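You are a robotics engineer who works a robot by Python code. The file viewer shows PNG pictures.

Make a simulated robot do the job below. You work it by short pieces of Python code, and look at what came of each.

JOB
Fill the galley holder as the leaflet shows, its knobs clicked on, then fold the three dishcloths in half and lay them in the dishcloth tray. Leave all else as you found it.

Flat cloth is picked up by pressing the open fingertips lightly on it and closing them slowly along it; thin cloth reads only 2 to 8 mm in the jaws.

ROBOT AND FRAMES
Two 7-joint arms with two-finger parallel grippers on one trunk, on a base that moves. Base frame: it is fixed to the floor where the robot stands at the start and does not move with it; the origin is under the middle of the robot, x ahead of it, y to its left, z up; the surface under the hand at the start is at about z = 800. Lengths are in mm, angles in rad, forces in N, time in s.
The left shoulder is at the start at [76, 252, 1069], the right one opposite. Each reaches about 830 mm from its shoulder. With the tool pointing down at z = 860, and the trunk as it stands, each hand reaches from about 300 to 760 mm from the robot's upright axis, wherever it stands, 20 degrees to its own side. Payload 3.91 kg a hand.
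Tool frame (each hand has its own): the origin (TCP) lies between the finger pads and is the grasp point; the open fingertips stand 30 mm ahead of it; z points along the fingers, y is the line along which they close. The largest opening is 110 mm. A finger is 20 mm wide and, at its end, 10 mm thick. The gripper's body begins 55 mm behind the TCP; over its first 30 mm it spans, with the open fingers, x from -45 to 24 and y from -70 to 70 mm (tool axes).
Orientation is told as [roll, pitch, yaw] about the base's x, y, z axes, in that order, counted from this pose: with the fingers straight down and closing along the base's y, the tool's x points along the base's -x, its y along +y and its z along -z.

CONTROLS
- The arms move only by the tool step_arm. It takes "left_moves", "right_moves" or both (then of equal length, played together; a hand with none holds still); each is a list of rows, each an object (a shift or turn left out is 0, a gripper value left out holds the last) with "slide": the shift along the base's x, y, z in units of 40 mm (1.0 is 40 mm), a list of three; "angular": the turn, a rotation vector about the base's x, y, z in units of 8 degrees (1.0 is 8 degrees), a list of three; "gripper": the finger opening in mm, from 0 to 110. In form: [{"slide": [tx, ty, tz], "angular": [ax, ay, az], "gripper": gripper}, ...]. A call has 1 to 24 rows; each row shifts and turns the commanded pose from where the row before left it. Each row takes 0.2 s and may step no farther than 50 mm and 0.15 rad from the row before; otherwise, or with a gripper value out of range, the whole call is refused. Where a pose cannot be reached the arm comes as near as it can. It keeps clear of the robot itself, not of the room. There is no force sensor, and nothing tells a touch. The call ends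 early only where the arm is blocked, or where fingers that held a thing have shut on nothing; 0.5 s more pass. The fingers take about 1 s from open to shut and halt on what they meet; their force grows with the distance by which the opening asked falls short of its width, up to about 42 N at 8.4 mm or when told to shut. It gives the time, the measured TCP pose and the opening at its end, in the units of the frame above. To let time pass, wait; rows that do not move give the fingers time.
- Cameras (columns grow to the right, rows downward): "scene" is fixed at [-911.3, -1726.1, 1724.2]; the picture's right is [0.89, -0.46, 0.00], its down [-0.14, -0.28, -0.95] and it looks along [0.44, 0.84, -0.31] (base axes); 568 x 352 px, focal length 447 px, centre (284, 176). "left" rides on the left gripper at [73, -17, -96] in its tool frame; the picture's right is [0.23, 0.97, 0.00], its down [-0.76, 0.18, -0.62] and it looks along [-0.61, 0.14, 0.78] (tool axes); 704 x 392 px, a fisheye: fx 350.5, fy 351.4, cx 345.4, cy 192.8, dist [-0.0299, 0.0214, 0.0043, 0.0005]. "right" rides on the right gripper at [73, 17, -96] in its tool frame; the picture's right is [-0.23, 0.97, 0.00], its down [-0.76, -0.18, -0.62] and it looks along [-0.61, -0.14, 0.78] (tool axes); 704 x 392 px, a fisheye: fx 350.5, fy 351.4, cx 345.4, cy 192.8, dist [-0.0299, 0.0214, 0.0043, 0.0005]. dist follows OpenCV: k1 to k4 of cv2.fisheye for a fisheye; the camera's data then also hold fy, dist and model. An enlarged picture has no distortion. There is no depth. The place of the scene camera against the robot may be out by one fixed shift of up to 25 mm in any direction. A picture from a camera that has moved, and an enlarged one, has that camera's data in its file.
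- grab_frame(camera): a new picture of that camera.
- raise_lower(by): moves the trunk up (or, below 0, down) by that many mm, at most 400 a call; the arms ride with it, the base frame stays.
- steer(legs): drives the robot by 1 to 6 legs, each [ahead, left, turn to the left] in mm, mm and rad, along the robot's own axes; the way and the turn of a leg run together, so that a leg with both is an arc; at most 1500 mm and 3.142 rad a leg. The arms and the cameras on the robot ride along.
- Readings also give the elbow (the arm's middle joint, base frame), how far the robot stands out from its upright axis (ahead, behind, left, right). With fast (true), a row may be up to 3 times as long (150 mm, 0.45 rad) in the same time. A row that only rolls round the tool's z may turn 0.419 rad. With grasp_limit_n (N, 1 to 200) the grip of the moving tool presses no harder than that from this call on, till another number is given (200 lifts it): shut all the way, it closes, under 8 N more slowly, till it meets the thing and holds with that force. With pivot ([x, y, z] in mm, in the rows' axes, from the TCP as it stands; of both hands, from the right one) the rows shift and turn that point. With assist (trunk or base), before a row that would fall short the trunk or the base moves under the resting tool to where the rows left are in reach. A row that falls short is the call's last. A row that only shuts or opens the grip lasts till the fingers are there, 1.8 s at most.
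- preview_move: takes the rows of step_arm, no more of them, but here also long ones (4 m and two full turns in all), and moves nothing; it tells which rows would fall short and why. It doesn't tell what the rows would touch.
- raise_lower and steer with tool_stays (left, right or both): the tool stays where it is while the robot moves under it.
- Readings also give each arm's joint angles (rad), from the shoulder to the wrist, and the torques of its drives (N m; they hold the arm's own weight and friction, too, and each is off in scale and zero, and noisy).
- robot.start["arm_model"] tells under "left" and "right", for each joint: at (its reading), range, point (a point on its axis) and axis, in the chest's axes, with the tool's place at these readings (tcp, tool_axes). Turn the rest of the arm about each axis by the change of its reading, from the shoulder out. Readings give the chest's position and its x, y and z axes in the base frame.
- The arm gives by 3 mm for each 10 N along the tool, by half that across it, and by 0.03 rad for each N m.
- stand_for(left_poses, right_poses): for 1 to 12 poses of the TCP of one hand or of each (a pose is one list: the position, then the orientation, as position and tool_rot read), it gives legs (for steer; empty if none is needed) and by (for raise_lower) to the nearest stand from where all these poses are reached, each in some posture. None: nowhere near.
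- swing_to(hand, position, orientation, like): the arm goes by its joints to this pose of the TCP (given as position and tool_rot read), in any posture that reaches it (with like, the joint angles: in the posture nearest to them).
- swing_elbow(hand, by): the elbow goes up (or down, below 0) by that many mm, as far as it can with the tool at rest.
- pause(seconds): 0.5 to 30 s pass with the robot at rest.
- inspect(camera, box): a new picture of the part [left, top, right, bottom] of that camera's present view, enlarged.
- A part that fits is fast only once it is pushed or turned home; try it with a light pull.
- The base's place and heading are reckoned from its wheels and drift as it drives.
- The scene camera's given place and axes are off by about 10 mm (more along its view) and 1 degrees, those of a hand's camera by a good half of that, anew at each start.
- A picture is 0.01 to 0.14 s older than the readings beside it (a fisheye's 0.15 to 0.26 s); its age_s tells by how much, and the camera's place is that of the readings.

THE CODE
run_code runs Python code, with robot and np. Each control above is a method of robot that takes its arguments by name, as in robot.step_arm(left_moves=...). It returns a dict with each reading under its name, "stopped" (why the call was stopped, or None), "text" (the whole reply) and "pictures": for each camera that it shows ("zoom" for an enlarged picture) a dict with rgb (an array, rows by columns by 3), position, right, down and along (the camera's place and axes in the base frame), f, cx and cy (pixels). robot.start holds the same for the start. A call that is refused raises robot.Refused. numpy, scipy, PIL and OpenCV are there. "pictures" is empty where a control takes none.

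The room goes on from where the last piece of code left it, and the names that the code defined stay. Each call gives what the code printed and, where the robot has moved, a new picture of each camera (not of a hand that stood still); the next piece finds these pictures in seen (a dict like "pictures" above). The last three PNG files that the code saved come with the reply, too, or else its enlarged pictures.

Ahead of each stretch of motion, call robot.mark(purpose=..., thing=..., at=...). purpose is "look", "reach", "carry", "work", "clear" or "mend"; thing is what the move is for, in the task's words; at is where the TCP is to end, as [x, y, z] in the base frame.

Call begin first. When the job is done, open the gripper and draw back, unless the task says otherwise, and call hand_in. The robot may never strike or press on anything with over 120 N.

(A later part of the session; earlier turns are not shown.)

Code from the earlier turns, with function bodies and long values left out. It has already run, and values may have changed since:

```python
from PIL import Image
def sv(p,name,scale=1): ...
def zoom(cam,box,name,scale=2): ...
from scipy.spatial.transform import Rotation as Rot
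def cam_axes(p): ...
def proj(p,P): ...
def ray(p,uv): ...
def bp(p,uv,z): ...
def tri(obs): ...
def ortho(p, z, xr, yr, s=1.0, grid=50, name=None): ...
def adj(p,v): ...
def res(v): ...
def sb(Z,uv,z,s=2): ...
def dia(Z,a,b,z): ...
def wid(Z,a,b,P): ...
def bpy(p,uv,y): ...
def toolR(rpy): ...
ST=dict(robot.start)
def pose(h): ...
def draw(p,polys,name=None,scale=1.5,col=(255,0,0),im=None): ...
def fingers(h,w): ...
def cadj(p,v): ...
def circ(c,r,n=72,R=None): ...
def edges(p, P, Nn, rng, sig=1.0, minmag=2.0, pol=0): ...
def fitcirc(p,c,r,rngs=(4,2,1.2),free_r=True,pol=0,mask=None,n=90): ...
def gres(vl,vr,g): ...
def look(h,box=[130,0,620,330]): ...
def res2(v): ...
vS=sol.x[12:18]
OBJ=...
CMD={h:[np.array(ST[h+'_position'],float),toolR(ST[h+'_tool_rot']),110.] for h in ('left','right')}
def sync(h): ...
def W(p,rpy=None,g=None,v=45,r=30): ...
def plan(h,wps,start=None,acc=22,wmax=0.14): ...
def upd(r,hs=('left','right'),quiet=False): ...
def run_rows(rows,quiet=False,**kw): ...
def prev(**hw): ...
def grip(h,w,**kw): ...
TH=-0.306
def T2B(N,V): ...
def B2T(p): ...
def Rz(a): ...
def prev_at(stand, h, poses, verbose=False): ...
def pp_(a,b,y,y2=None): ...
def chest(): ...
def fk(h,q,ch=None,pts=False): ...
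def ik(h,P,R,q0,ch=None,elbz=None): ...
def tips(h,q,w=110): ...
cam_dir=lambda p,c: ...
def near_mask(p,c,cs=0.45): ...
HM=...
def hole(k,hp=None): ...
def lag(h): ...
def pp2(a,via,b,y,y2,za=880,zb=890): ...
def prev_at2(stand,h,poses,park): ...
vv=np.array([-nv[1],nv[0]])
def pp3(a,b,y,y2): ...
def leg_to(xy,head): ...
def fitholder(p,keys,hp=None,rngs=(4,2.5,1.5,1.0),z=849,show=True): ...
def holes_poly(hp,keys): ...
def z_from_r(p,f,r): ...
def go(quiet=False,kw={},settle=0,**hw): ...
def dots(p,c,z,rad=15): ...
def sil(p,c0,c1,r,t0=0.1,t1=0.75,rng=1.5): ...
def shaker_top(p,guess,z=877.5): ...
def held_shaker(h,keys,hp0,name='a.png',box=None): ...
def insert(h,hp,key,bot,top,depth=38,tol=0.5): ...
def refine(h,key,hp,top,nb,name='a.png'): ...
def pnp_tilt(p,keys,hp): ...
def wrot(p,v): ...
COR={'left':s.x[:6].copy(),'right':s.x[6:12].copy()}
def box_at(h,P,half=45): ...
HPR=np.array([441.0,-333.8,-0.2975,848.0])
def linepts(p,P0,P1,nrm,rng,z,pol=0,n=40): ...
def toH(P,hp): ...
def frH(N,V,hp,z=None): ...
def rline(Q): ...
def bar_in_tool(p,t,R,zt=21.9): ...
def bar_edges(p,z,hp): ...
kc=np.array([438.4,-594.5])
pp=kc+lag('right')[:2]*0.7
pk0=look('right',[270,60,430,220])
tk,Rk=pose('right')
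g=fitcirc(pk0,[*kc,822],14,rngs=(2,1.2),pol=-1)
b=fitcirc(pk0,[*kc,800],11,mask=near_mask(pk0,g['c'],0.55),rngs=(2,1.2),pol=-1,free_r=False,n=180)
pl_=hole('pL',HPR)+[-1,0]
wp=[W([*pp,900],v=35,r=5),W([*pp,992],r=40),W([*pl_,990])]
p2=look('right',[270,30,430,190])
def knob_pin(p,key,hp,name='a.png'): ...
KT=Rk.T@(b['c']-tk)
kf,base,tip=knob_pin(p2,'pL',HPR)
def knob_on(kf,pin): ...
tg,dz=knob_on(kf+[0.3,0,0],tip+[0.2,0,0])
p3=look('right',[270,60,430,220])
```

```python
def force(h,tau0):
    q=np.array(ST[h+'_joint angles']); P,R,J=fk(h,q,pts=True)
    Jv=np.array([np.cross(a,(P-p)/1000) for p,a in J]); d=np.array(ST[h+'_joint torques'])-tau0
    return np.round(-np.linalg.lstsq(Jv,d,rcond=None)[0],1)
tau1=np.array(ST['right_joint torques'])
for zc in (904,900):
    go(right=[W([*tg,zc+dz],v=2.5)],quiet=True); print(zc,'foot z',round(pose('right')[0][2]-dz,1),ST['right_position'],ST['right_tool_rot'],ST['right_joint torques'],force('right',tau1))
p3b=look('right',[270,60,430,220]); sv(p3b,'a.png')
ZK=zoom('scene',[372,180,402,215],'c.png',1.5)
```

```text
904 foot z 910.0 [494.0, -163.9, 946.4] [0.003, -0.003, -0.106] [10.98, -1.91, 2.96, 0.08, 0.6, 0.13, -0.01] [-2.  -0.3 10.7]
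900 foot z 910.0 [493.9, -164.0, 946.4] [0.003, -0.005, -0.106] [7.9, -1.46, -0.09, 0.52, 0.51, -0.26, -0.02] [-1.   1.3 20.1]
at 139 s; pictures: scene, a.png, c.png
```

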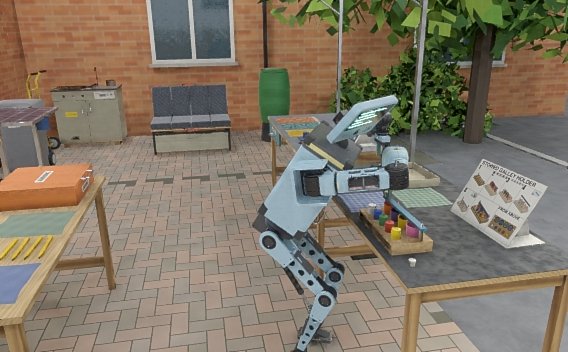

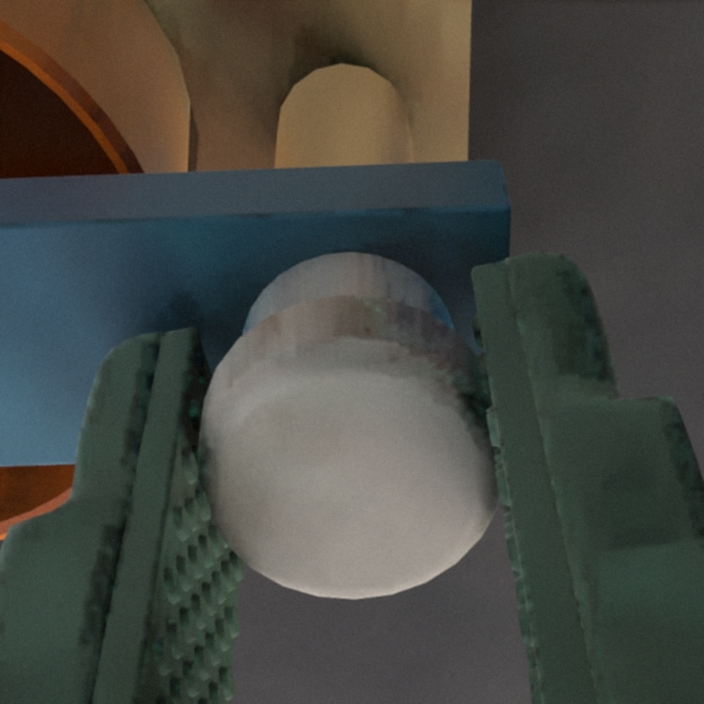

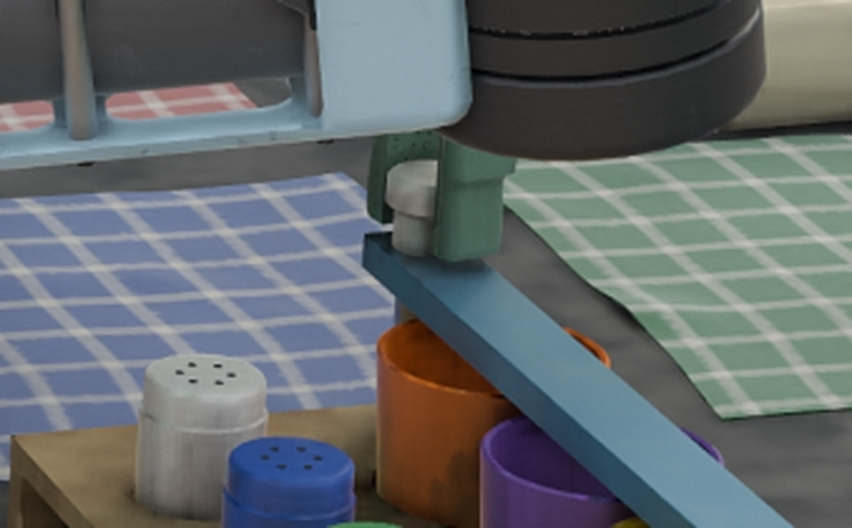

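```python
go(right=[W([*tg,913+dz],v=6)],quiet=True,settle=1); print('foot z',round(pose('right')[0][2]-dz,1),ST['right_position'],ST['right_tool_rot'],ST['right_joint torques'],force('right',tau1))
p3c=look('right',[270,60,430,220]); sv(p3c,'a.png')
ZK=zoom('scene',[372,180,402,215],'c.png',1.5)
```

```text
foot z 910.0 [494.0, -164.0, 946.4] [0.003, -0.002, -0.106] [16.77, 0.89, 10.61, -0.83, 0.73, -0.81, -0.07] [  0.9   3.3 -12.6]
at 140 s; pictures: scene, a.png, c.png
```

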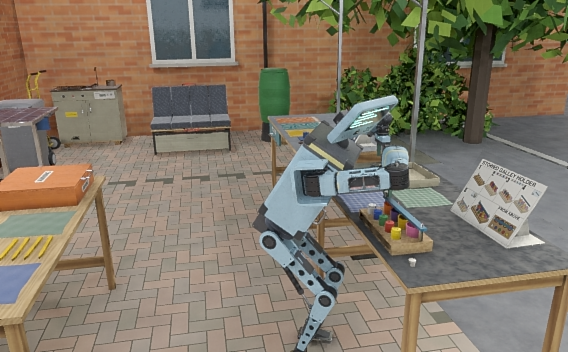

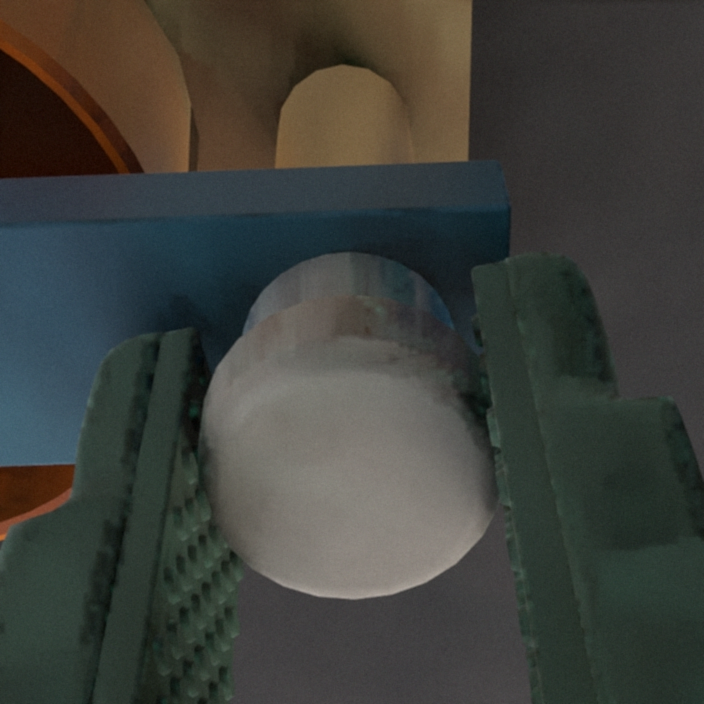

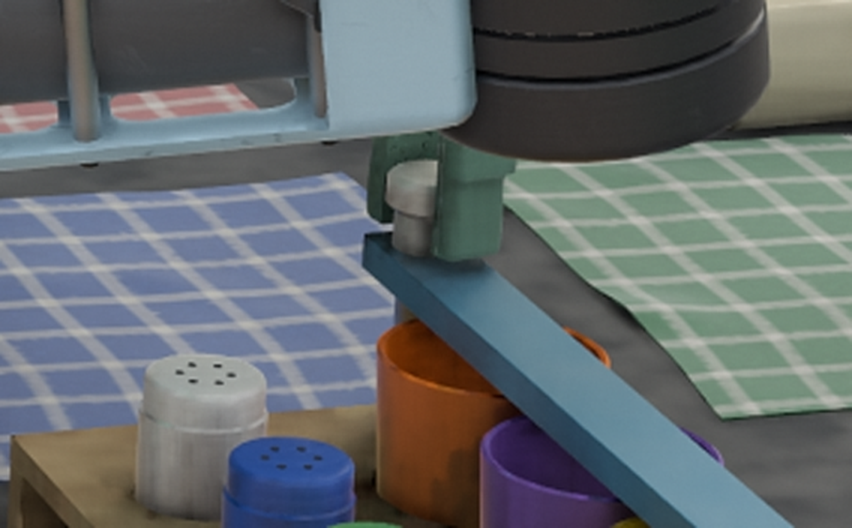

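```python
robot.mark(purpose='clear',thing='knob',at=[*map(float,tg),985])
grip('right',50,quiet=True)
pp=OBJ['k2']
robot.mark(purpose='reach',thing='second knob',at=[float(pp[0]),float(pp[1]),837])
wp=[W([*tg,988],r=12),W([*(pp+vv*20),970],r=45),W([*pp,890])]
prev(right=wp+[W([*pp,837])])
go(right=wp,settle=2); print(ST['right_elbow'])
p1=look('right',[260,20,440,200])
g=fitcirc(p1,[*pp,821.5],13.9,rngs=(4,2,1.2),pol=-1); print(g['c'],g['r'],g['n'])
b=fitcirc(p1,[*g['c'][:2],800],11,mask=near_mask(p1,g['c'],0.5),rngs=(2.5,1.2),pol=-1,free_r=False,n=180); print(b['c'],b['r'],b['n'])
draw(p1,[circ(g['c'],g['r']),circ(b['c'],11)],'a.png')
ZH4=zoom('scene',[360,185,450,250],'c.png',2)
```

```text
{'right': 15} every row is in reach
t 143.7 right [271.5, -582.8, 889.5] [-0.002, 0.002, -0.106] w 50.0 q [2.053, 1.124, -1.447, 1.857, 1.555, -1.635, 0.049]  
[-33.0, -536.1, 1059.9]
[ 273.69478079 -581.97466765  821.5       ] 14.102227990845428 74
[ 272.92276104 -581.86909109  800.        ] 11 64
at 144 s; pictures: scene, right, a.png, c.png
```

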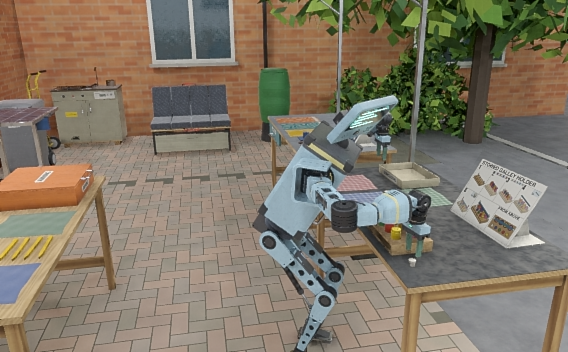

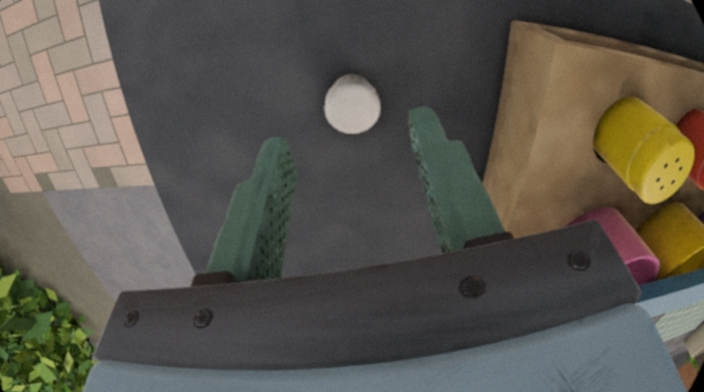

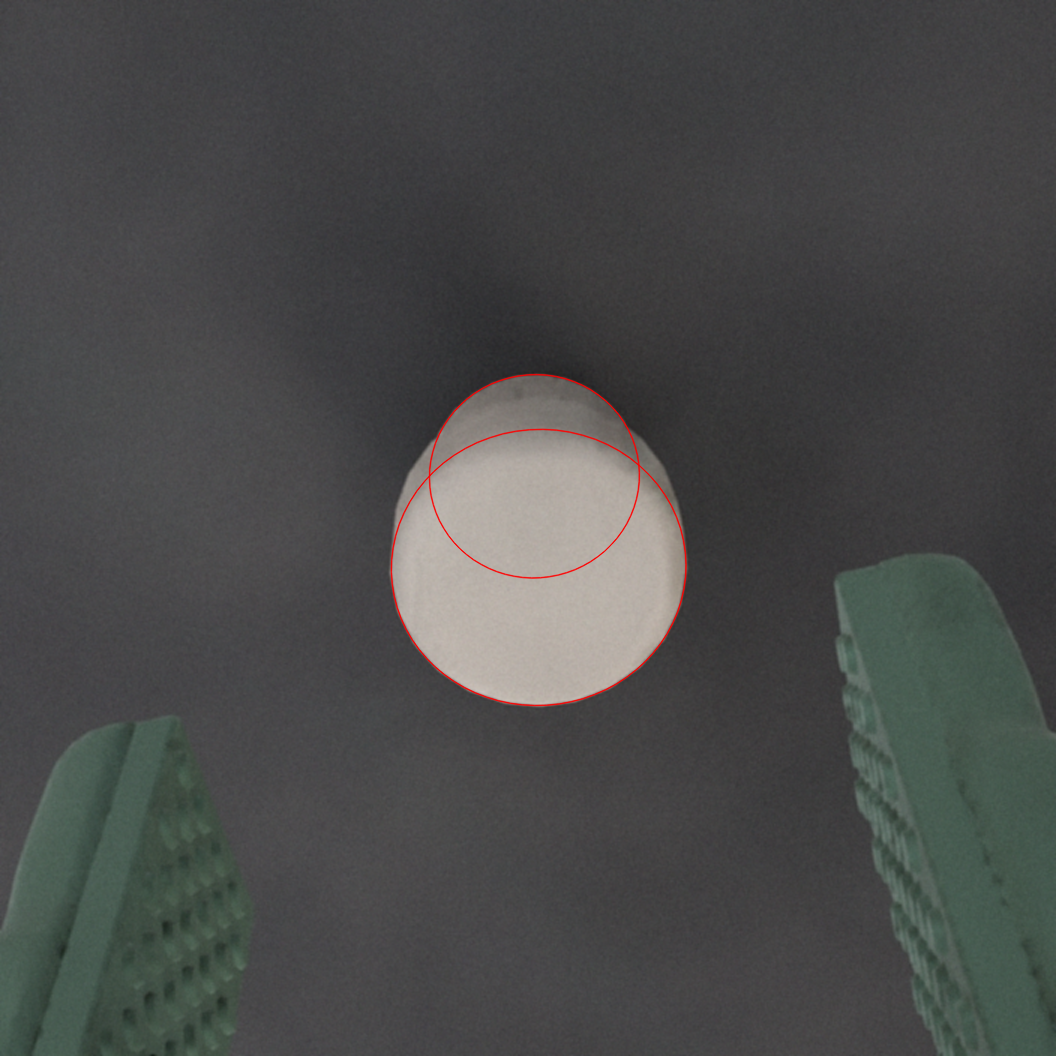

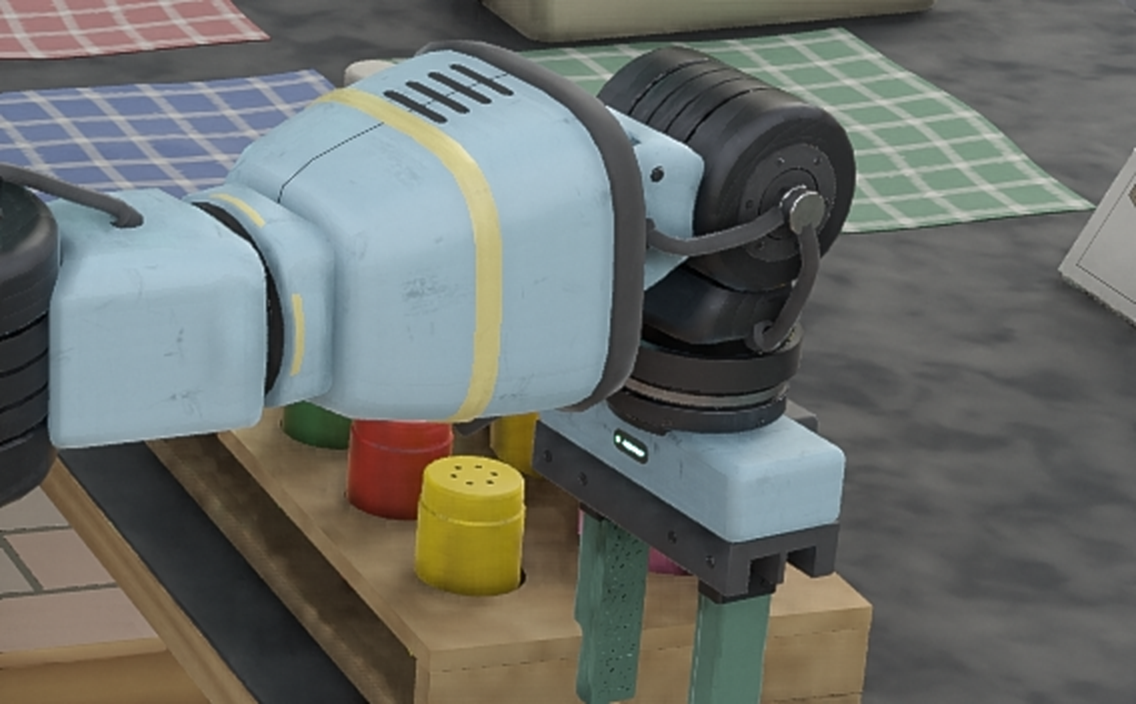

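```python
kc=np.array([273.2,-581.9]); pp=kc+lag('right')[:2]*0.7
go(right=[W([*pp,860],v=25,r=0),W([*pp,837],v=14)],settle=1)
grip('right',0,grasp_limit_n=200)
pk0=look('right',[270,60,430,220]); tk,Rk=pose('right')
b=fitcirc(pk0,[*kc,800],11,mask=near_mask(pk0,kc,0.55),rngs=(2,1.2),pol=-1,free_r=False,n=180); print(b['c'],b['r'],b['n'])
KT=Rk.T@(b['c']-tk); print(KT)
pr_=hole('pR',HPR)+[-1,0]
robot.mark(purpose='carry',thing='second knob',at=[*map(float,pr_),947])
wp=[W([*pp,900],v=35,r=5),W([*pp,993],r=30),W([*pr_,991])]
prev(right=wp+[W([*pr_,940])])
go(right=wp,settle=2)
p2=look('right',[270,30,430,190])
kf,base,tip=knob_pin(p2,'pR',HPR)
```

```text
t 144.9 right [273.4, -581.7, 835.9] [-0.004, 0.002, -0.106] w 50.0 q [1.948, 1.115, -1.477, 1.85, 1.475, -1.531, 0.052]  
t 145.6 right [273.5, -581.7, 835.8] [-0.004, 0.0, -0.105] w 26.0 q [1.948, 1.115, -1.477, 1.848, 1.475, -1.531, 0.052]  
[ 273.56223986 -582.00631867  800.        ] 11 55
[-0.09400147 -0.15490645 35.80090603]
{'right': 9} every row is in reach
t 147.7 right [387.1, -505.2, 990.7] [0.0, -0.002, -0.107] w 26.0 q [2.238, 0.749, -1.389, 1.733, 1.696, -1.81, 0.328]  
bar edges -16.169337272523435 11.464911072335358 0.06607781817727369 1.3992041008347857
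knob foot [ 387.  -505.3  954.9] 53 base [ 386.  -504.8  848. ] 49 tip [ 385.3 -504.5  922. ] 2.51 40 tcp [ 387.1 -505.2  990.7]
at 148 s; pictures: scene, right, a.png
```

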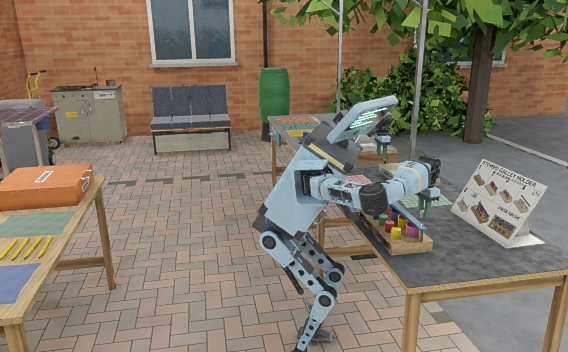

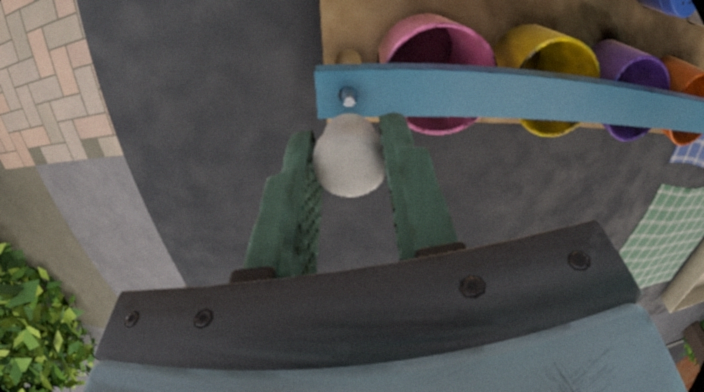

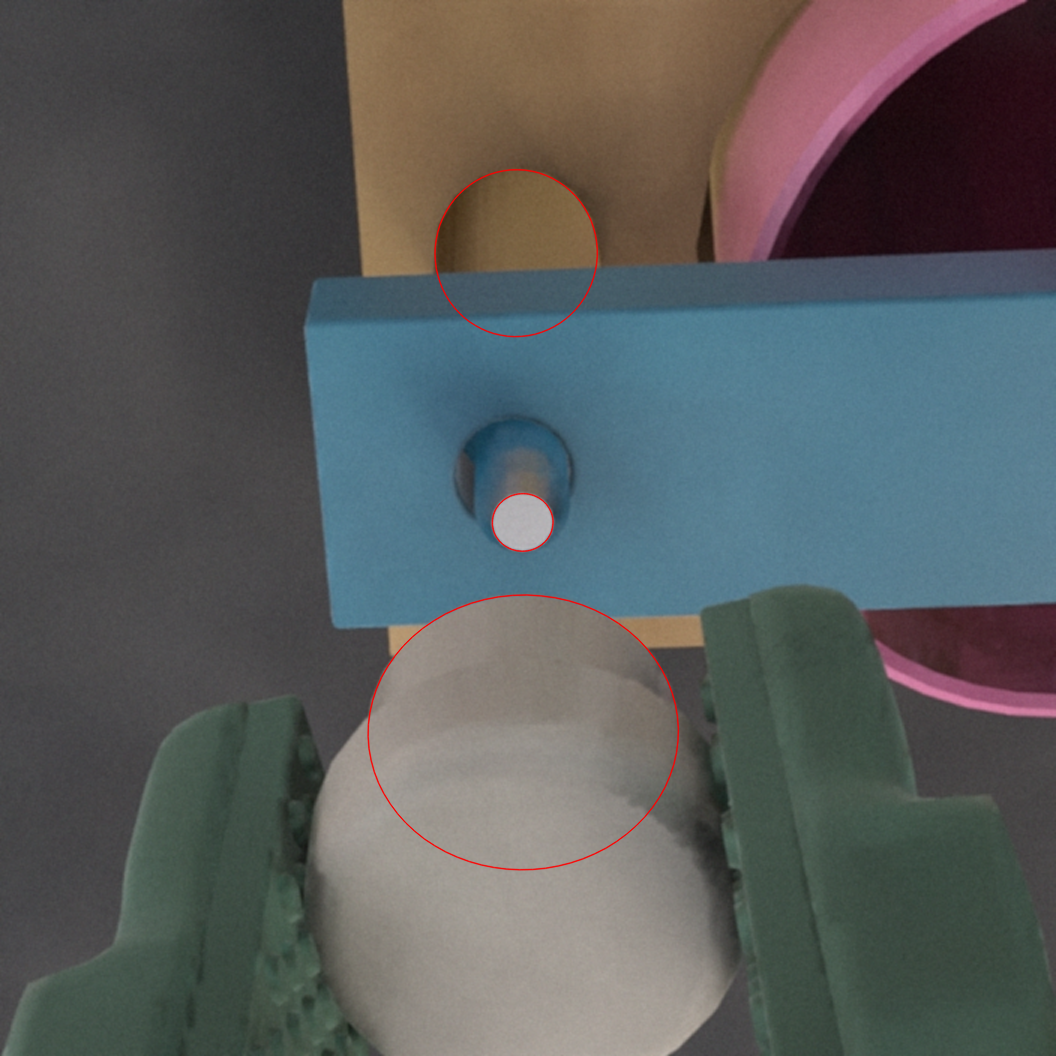

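```python
tg,dz=knob_on(kf,tip+[0.4,0,0])
tau1=np.array(ST['right_joint torques'])
fz=pose('right')[0][2]-dz
assert fz<913
go(right=[W([*tg,900+dz],v=3)],quiet=True); print('press: foot z',round(pose('right')[0][2]-dz,1),force('right',tau1)); fz=pose('right')[0][2]-dz
go(right=[W([*tg,fz+3+dz],v=6)],quiet=True,settle=1); print('pull: foot z',round(pose('right')[0][2]-dz,1),force('right',tau1))
p3c=look('right',[270,60,430,220]); sv(p3c,'a.png')
ZK=zoom('scene',[405,205,435,240],'c.png',1.5)
```

```text
residual [ 0.09 -0.05]
t 150.0 right [386.4, -505.3, 946.7] [0.0, -0.002, -0.107] w 26.0 q [2.155, 0.768, -1.41, 1.773, 1.628, -1.742, 0.332]  
foot z 910.9 cmd 908 [14.18, -1.76, 6.14, 0.08, 0.21, -0.05, -0.03]
press: foot z 910.9 [-0.4 -2.7 16.7]
pull: foot z 910.9 [ 2.1 -1.  -9.7]
at 152 s; pictures: scene, right, a.png, c.png
```

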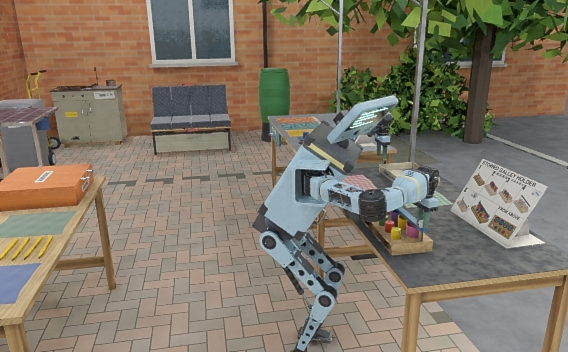

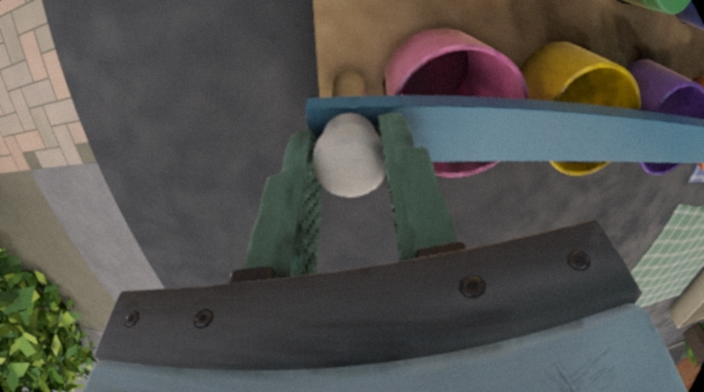

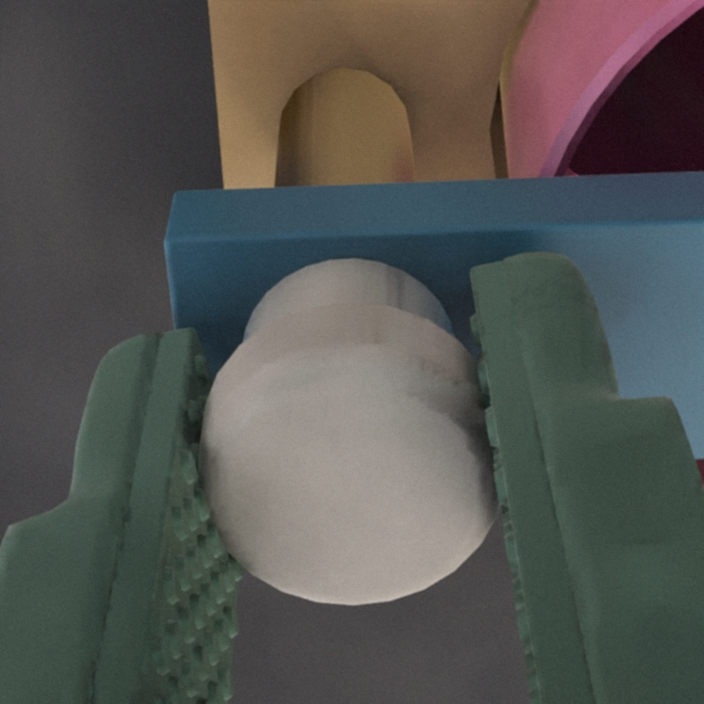

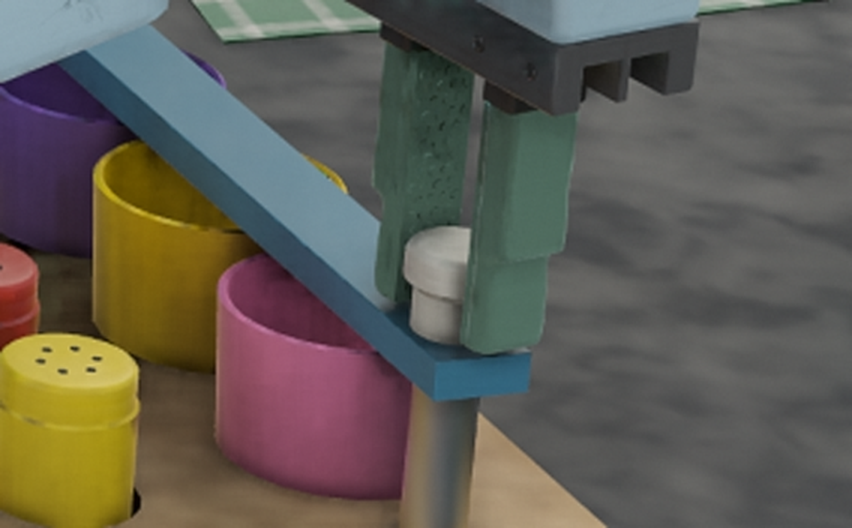

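```python
robot.mark(purpose='clear',thing='second knob',at=[*map(float,tg),1000])
grip('right',50,quiet=True)
go(right=[W([*tg,1000])])
def orthoT(p,z,Nr,Vr,s=1.5,name=None,grid=50):
    q=dict(p); M=Rz(-TH)
    q['position']=M@np.array(p['position'])
    for k in ('right','down','along'): q[k]=M@np.array(p[k])
    return ortho(q,z,Nr,Vr,s,grid,name)
pW=look('left',[0,0,704,392]); pW2=cadj(robot.grab_frame(camera='left')['pictures']['left'],COR['left'])
orthoT(pW,801,(330,1030),(-20,760),1.5,'a.png')
ZC=zoom('scene',[330,150,460,215],'b.png',2)
ZD=zoom('scene',[355,190,445,255],'c.png',2)
```

```text
t 153.5 right [385.7, -504.4, 1000.0] [0.002, 0.0, -0.107] w 50.0 q [2.25, 0.745, -1.377, 1.728, 1.709, -1.829, 0.33]
at 154 s; pictures: scene, right, a.png, b.png, c.png
```

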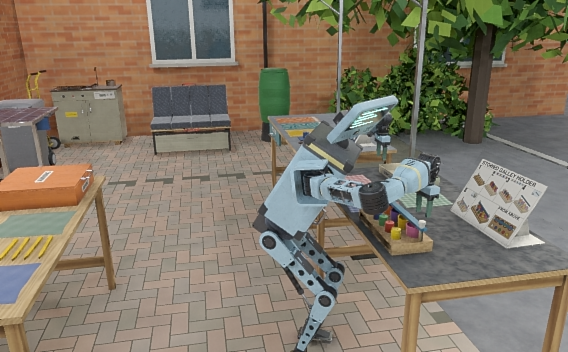

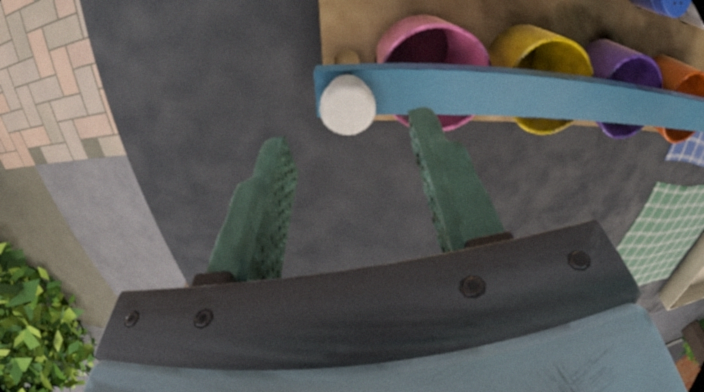

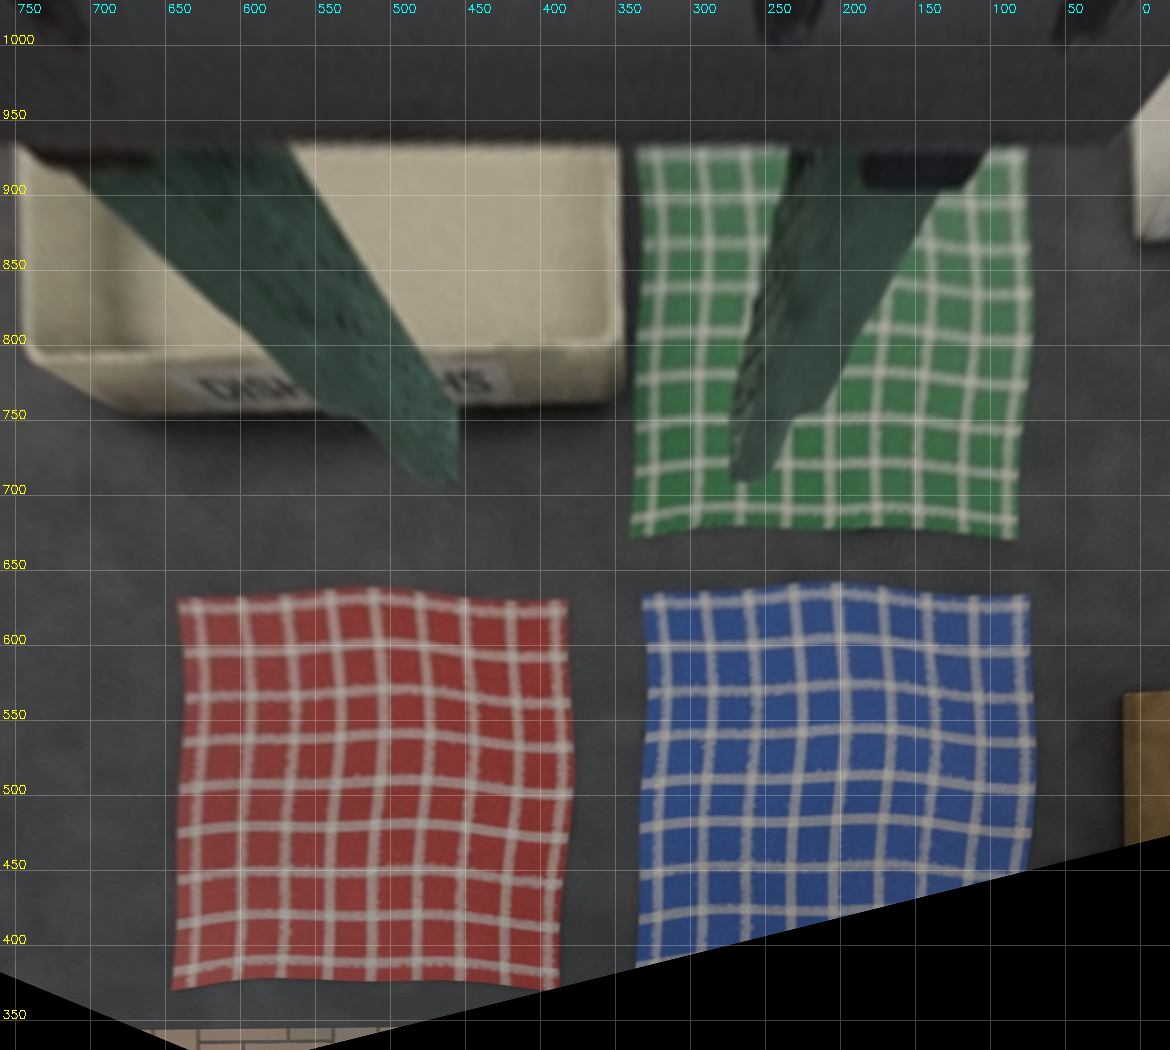

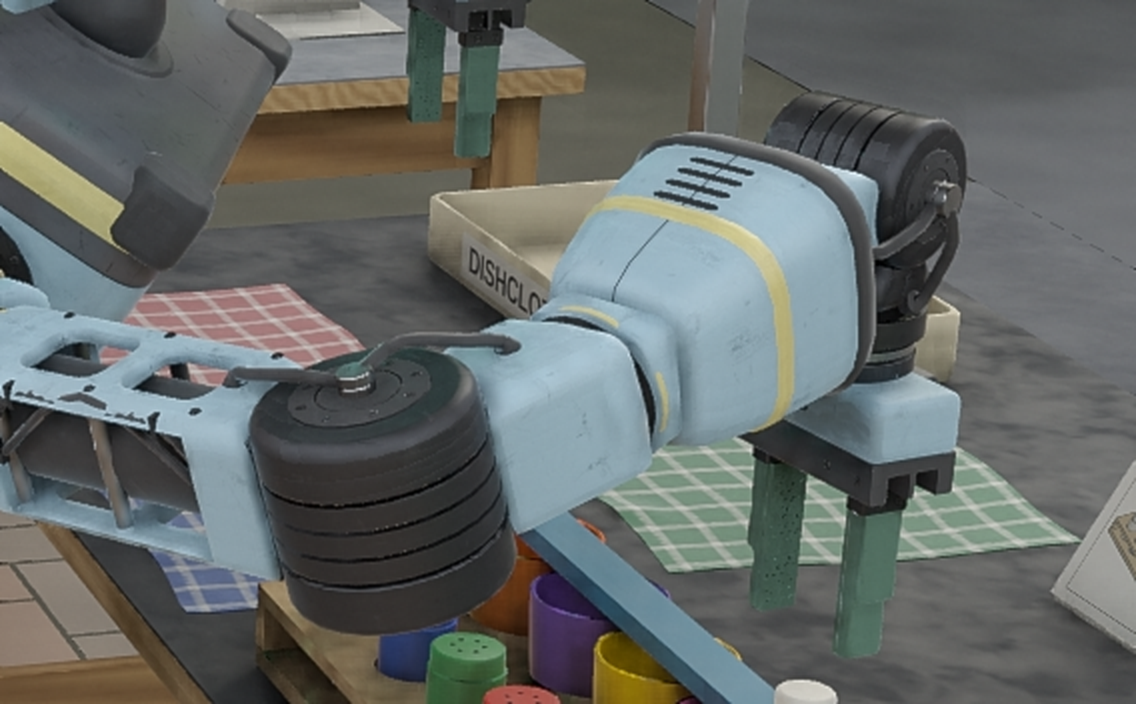

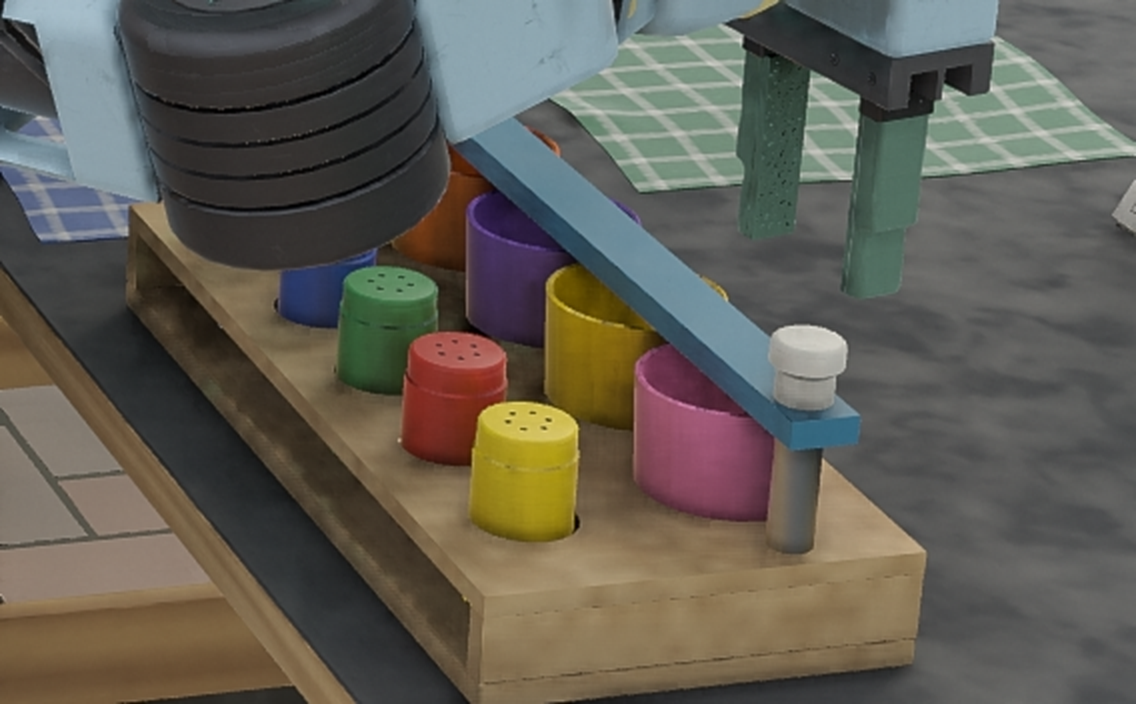

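```python
def TR(th,tilt=0.):
    # tool rotation: yaw th from the table normal, fingers leaning forward (+N) by tilt
    return Rz(TH)@Rot.from_euler('y',-tilt).as_matrix()@toolR([0,0,th])
def TP(N,V,z): return np.r_[T2B(N,V),z]
def tipP(N,V,z,R): return TP(N,V,z)-R[:,2]*30
def prev2(stand,seq,init=None):
    b=np.r_[T2B(stand[0],stand[1]),0]; a=TH+stand[2]
    cur=ST['robot x, y, heading']; M=Rz(cur[2]-a); out={}
    for i,h in enumerate(('left','right')):
        p,R=pose(h); rows=[]
        for it in seq:
            P,Rr=it[i]; P2=M@(P-b)+np.array([cur[0],cur[1],0]); R2=M@Rr
            rows.append({'slide':list((P2-p)/40),'angular':list(Rot.from_matrix(R2@R.T).as_rotvec()/np.radians(8))}); p,R=P2,R2
        out[h+'_moves']=rows
    try: return robot.preview_move(**out)['text']
    except robot.Refused as e: return 'REF '+str(e)
HS=97
def both(N,V,z,thR,tilt=0):
    RL=TR(-np.pi/2,tilt); RR=TR(thR,tilt)
    return ((tipP(N,V+HS,z,RL),RL),(tipP(N,V-HS,z,RR),RR))
CL={'blue':(507,203),'red':(506,511),'green':(806,207)}
import re
def short(t): return re.sub(r'; (with assist|the last pose|another posture|no clear)[^\n]*','',t).replace('hand would fall short','').replace('(1 is at the shoulder)','').replace('\n',' || ')
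for thR in (-np.pi/2,np.pi/2):
  for nm,stand in [('blue',(170,203,0)),('blue',(200,260,0)),('blue',(190,330,-0.2)),('green',(200,260,0)),('green',(200,350,0)),('red',(190,500,0)),('red',(200,430,0)),('red',(200,360,0))]:
    N,V=CL[nm]
    print(round(thR,1),nm,stand,short(prev2(stand,[both(stand[0]+420,stand[1],960,thR),both(N,V,880,thR),both(N,V,800,thR),both(N,V,900,thR),both(N+40 if nm!='green' else N-30,V,975,thR,0.2)])))
  for stand in [(190,500,0),(200,430,0),(220,380,0),(210,380,0.15)]:
    print(round(thR,1),'tray',stand,short(prev2(stand,[both(stand[0]+420,stand[1],960,thR),both(800,511,985,thR,.43),both(950,511,960,thR,.43),both(950,511,915,thR,.43),both(845,511,812,thR,.43),both(800,511,900,thR,.43)])))
```

```text
-1.6 blue (170, 203, 0) right : row 2, 3, 4, 5 (row 2: joint 1, 7 at its end ; short by 30.0 mm and 0.0 rad
-1.6 blue (200, 260, 0) right : row 2, 3, 4, 5 (row 2: joint 1, 7 at its end ; short by 52.0 mm and 0.017 rad
-1.6 blue (190, 330, -0.2) every row is in reach
-1.6 green (200, 260, 0) every row is in reach
-1.6 green (200, 350, 0) every row is in reach
-1.6 red (190, 500, 0) right : row 2, 3, 4, 5 (row 2: joint 1, 7 at its end ; short by 55.0 mm and 0.0 rad
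-1.6 red (200, 430, 0) left : row 2, 3, 4 (row 2: joint 4 at its end ; short by 15.0 mm and 0.0 rad || right : row 2, 3, 4, 5 (row 2: joint 1, 7 at its end ; short by 79.0 mm and 0.0 rad
-1.6 red (200, 360, 0) left : row 2, 3, 4, 5 (row 2: joint 4 at its end ; short by 37.0 mm and 0.0 rad || right : row 2, 3, 4, 5 (row 2: joint 1, 7 at its end ; short by 102.0 mm and 0.0 rad
-1.6 tray (190, 500, 0) every row is in reach
-1.6 tray (200, 430, 0) every row is in reach
-1.6 tray (220, 380, 0) right : row 3 (row 3: the arm would meet the robot's body; short by 10.0 mm and 0.0 rad
-1.6 tray (210, 380, 0.15) every row is in reach
1.6 blue (170, 203, 0) every row is in reach
1.6 blue (200, 260, 0) right : row 3, 4 (row 3: joint 4 at its end ; short by 61.0 mm and 0.0 rad
1.6 blue (190, 330, -0.2) every row is in reach
1.6 green (200, 260, 0) every row is in reach
1.6 green (200, 350, 0) every row is in reach
1.6 red (190, 500, 0) every row is in reach
1.6 red (200, 430, 0) left : row 2, 3, 4 (row 2: joint 4 at its end ; short by 15.0 mm and 0.0 rad
1.6 red (200, 360, 0) left : row 2, 3, 4, 5 (row 2: joint 4 at its end ; short by 37.0 mm and 0.0 rad
1.6 tray (190, 500, 0) every row is in reach
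1.6 tray (200, 430, 0) every row is in reach
1.6 tray (220, 380, 0) right : row 3 (row 3: the arm would meet the robot's body; short by 5.0 mm and 0.0 rad
1.6 tray (210, 380, 0.15) every row is in reach
at 154 s; pictures: scene
```

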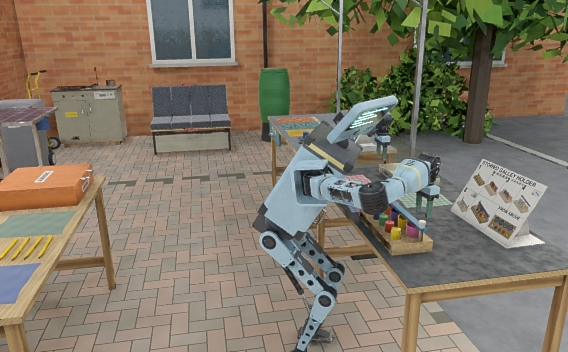

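```python
def test(stand,nm,thR):
    if nm=='tray':
        return short(prev2(stand,[both(stand[0]+420,stand[1],960,thR),both(800,511,985,thR,.43),both(945,511,960,thR,.43),both(945,511,915,thR,.43),both(840,511,812,thR,.43),both(800,511,900,thR,.43)]))
    N,V=CL[nm]
    return short(prev2(stand,[both(stand[0]+420,stand[1],960,thR),both(N,V,880,thR),both(N,V,800,thR),both(N,V,900,thR),both(N+50 if nm!='green' else N-40,V+(20 if nm!='red' else 0),965,thR,0.2)]))
for stand in [(190,370,0),(190,390,0),(200,400,0),(185,370,0.08),(200,380,0.05),(185,350,0.1),(200,410,-0.05)]:
    for thR in (np.pi/2,-np.pi/2):
        print(stand,round(thR,1),{nm:(lambda s:'ok' if s.startswith('every') else s[:75])(test(stand,nm,thR)) for nm in ('blue','green','tray')})
ZC=zoom('scene',[350,105,410,170],'b.png',2)
t,R=pose('left'); q=adj(ZC,vS)
draw(q,[np.array([t+R@[73,-17,-96]]),np.array([t+R@[73,-17,-76]]),np.array([t+R@[93,-17,-96]]),np.array([t+R@[10,35,30]]),np.array([t+R@[10,-35,30]])],'b.png',2);
```

```text
(190, 370, 0) 1.6 {'blue': 'right : row 2, 3, 4 (row 2: joint 4 at its end ; short by 22.0 mm and 0.0 r', 'green': 'ok', 'tray': "right : row 3, 4 (row 3: the arm would meet the robot's body; short by 41.0"}
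(190, 370, 0) -1.6 {'blue': 'right : row 2, 3, 4 (row 2: joint 4 at its end ; short by 22.0 mm and 0.0 r', 'green': 'ok', 'tray': "right : row 3, 4 (row 3: the arm would meet the robot's body; short by 48.0"}
(190, 390, 0) 1.6 {'blue': 'right : row 2, 3, 4 (row 2: joint 4 at its end ; short by 24.0 mm and 0.0 r', 'green': "left : row 2, 3, 4 (row 2: the arm would meet the robot's body; short by 15", 'tray': 'right : row 3, 4 (row 3: the arm is stretched; short by 25.0 mm and 0.0 rad'}
(190, 390, 0) -1.6 {'blue': 'right : row 2, 3, 4 (row 2: joint 4 at its end ; short by 23.0 mm and 0.0 r', 'green': "left : row 2, 3, 4 (row 2: the arm would meet the robot's body; short by 15", 'tray': "right : row 3, 4 (row 3: the arm would meet the robot's body; short by 28.0"}
(200, 400, 0) 1.6 {'blue': 'right : row 2, 3, 4, 5 (row 2: joint 4 at its end ; short by 44.0 mm and 0.', 'green': "left : row 2, 3, 4 (row 2: the arm would meet the robot's body; short by 15", 'tray': "right : row 3 (row 3: the arm would meet the robot's body; short by 6.0 mm "}
(200, 400, 0) -1.6 {'blue': 'right : row 2, 3, 4, 5 (row 2: joint 4 at its end ; short by 43.0 mm and 0.', 'green': "left : row 2, 3, 4 (row 2: the arm would meet the robot's body; short by 15", 'tray': "right : row 3 (row 3: the arm would meet the robot's body; short by 9.0 mm "}
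(185, 370, 0.08) 1.6 {'blue': 'right : row 2, 3, 4, 5 (row 2: joint 4 at its end ; short by 52.0 mm and 0.', 'green': "left : row 2, 3, 4, 5 (row 2: the arm would meet the robot's body; short by", 'tray': 'right : row 3, 4 (row 3: the arm is stretched; short by 10.0 mm and 0.0 rad'}
(185, 370, 0.08) -1.6 {'blue': 'right : row 2, 3, 4, 5 (row 2: joint 4, 7 at its end ; short by 49.0 mm and', 'green': "left : row 2, 3, 4, 5 (row 2: the arm would meet the robot's body; short by", 'tray': 'right : row 3, 4 (row 3: the arm is stretched; short by 12.0 mm and 0.0 rad'}
(200, 380, 0.05) 1.6 {'blue': 'right : row 2, 3, 4, 5 (row 2: joint 4 at its end ; short by 61.0 mm and 0.', 'green': "left : row 2, 3, 4 (row 2: the arm would meet the robot's body; short by 21", 'tray': 'ok'}
(200, 380, 0.05) -1.6 {'blue': 'right : row 2, 3, 4, 5 (row 2: joint 4, 7 at its end ; short by 61.0 mm and', 'green': "left : row 2, 3, 4 (row 2: the arm would meet the robot's body; short by 21", 'tray': "right : row 3 (row 3: the arm would meet the robot's body; short by 3.0 mm "}
(185, 350, 0.1) 1.6 {'blue': 'right : row 2, 3, 4, 5 (row 2: joint 4 at its end ; short by 52.0 mm and 0.', 'green': "left : row 2, 3, 4 (row 2: the arm would meet the robot's body; short by 30", 'tray': "right : row 3, 4 (row 3: the arm would meet the robot's body; short by 15.0"}
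(185, 350, 0.1) -1.6 {'blue': 'right : row 2, 3, 4, 5 (row 2: joint 4, 7 at its end ; short by 50.0 mm and', 'green': "left : row 2, 3, 4 (row 2: the arm would meet the robot's body; short by 30", 'tray': "right : row 3, 4 (row 3: the arm would meet the robot's body; short by 20.0"}
(200, 410, -0.05) 1.6 {'blue': 'right : row 2, 3, 4 (row 2: joint 4 at its end ; short by 13.0 mm and 0.0 r', 'green': "left : row 4 (row 4: the arm would meet the robot's body; short by 33.0 mm ", 'tray': "right : row 3, 4 (row 3: the arm would meet the robot's body; short by 22.0"}
(200, 410, -0.05) -1.6 {'blue': 'right : row 2, 3, 4 (row 2: joint 4 at its end ; short by 13.0 mm and 0.0 r', 'green': "left : row 4 (row 4: the arm would meet the robot's body; short by 33.0 mm ", 'tray': "right : row 3, 4 (row 3: the arm would meet the robot's body; short by 25.0"}
at 154 s; pictures: scene, b.png
```

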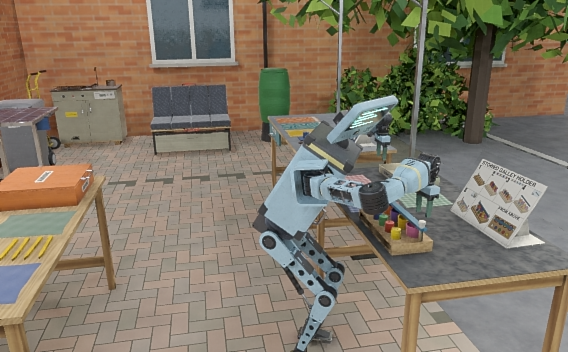

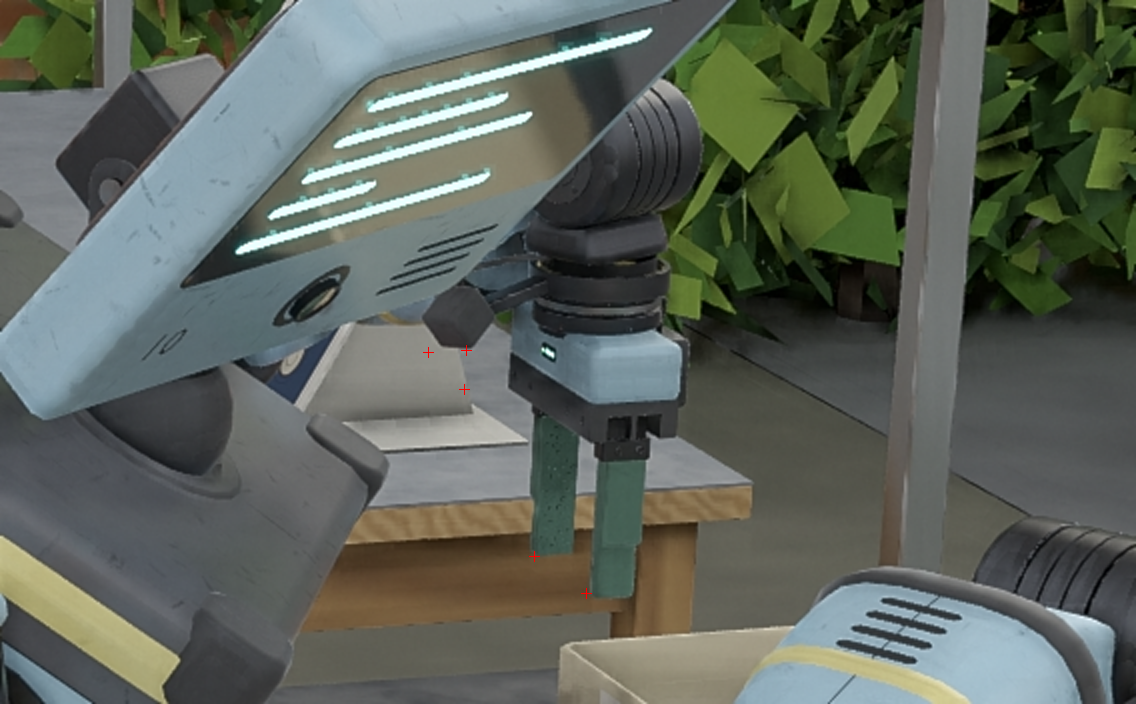

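```python
HS=93
for stand in [(175,320,-0.2),(180,320,-0.18),(170,300,-0.15)]:
    print(stand,test(stand,'blue',np.pi/2))
P_=(175,320,-0.2)
assert test(P_,'blue',np.pi/2).startswith('every')
leg=leg_to(T2B(P_[0],P_[1]),TH+P_[2]); print(leg)
robot.mark(purpose='reach',thing='blue dishcloth',at=[*map(float,TP(507,296,833))])
r=robot.steer(legs=[leg],tool_stays='left'); upd(r); print(r['robot x, y, heading'],B2T(r['robot x, y, heading'][:2]),r['robot x, y, heading'][2]-TH,r['left_elbow'],r['right_elbow'],r['chest position'])
sync('left'); sync('right'); print(B2T(CMD['left'][0]),B2T(CMD['right'][0]))
```

```text
(175, 320, -0.2) every row is in reach
(180, 320, -0.18) every row is in reach
(170, 300, -0.15) every row is in reach
[-69.01256653981758, 238.1697043449909, 0.279]
t 159.2 left [696.1, 137.1, 1029.3] [0.003, -0.005, -0.305] w 69.4 q [2.269, 0.529, -1.272, 1.936, 1.826, -1.871, 1.672]  
t 159.2 right [609.6, -193.4, 999.4] [0.002, 0.0, 0.166] w 50.0 q [2.248, 0.745, -1.379, 1.73, 1.707, -1.826, 0.33]  
[264.7, 253.2, -0.512] [176.12796656 321.17794039] -0.20600000000000002 [783.9, 416.0, 1122.1] [334.9, -307.9, 1108.0] [315.9, 225.9, 1080.4]
[622.46255152 340.42912912] [639.54289788  -0.77573862]
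at 159 s; pictures: scene, right
```

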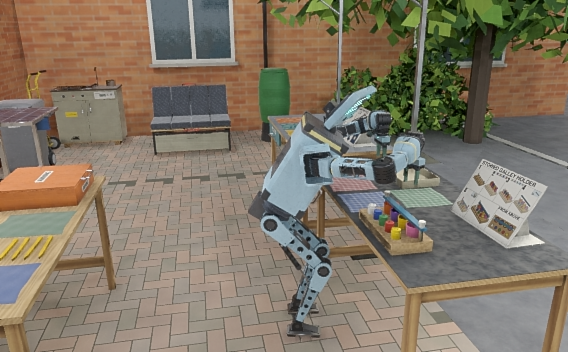

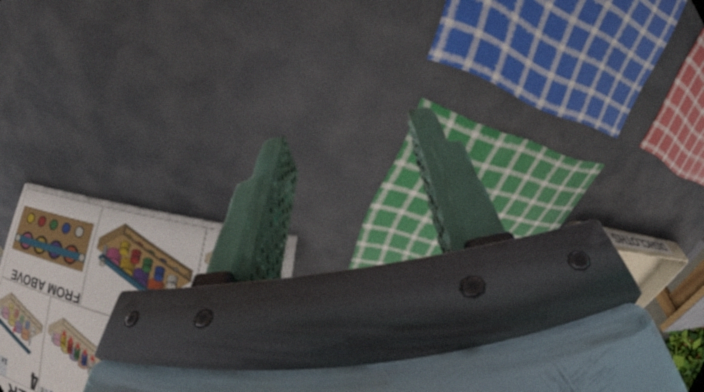

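```python
RL0=TR(-np.pi/2); RR0=TR(np.pi/2)
N,V=CL['blue']
wl=[W(TP(N,V+HS,935),RL0,g=50)]
wr=[W(TP(590,V-HS-5,975),r=50),W(TP(N,V-HS,935),RR0,g=50)]
prev(left=wl+[W(TP(N,V+HS,828))],right=wr+[W(TP(N,V-HS,828))])
go(left=wl,right=wr,settle=2); print(ST['left_elbow'],ST['right_elbow'])
cl=look('left',[0,0,704,392]); cr=look('right',[0,0,704,392])
a=orthoT(cl,801,(340,680),(30,400),2,None); b_=orthoT(cr,801,(340,680),(30,400),2,None)
Image.fromarray(np.hstack([a,b_])).save('a.png')
ZC=zoom('scene',[330,150,450,240],'b.png',2)
```

```text
{'left': 15, 'right': 12} every row is in reach
t 162.0 left [572.4, 130.7, 935.2] [0.004, 0.002, -1.881] w 49.8 q [2.152, 0.354, -1.407, 2.243, 1.696, -1.693, 0.529]  
t 162.0 right [516.9, -47.8, 935.3] [0.004, -0.001, 1.269] w 50.0 q [2.114, 0.7, -1.365, 2.295, 1.702, -1.724, -0.178]  
[777.9, 355.9, 1084.9] [351.1, -303.0, 1074.0]
at 162 s; pictures: scene, right, left, a.png, b.png
```

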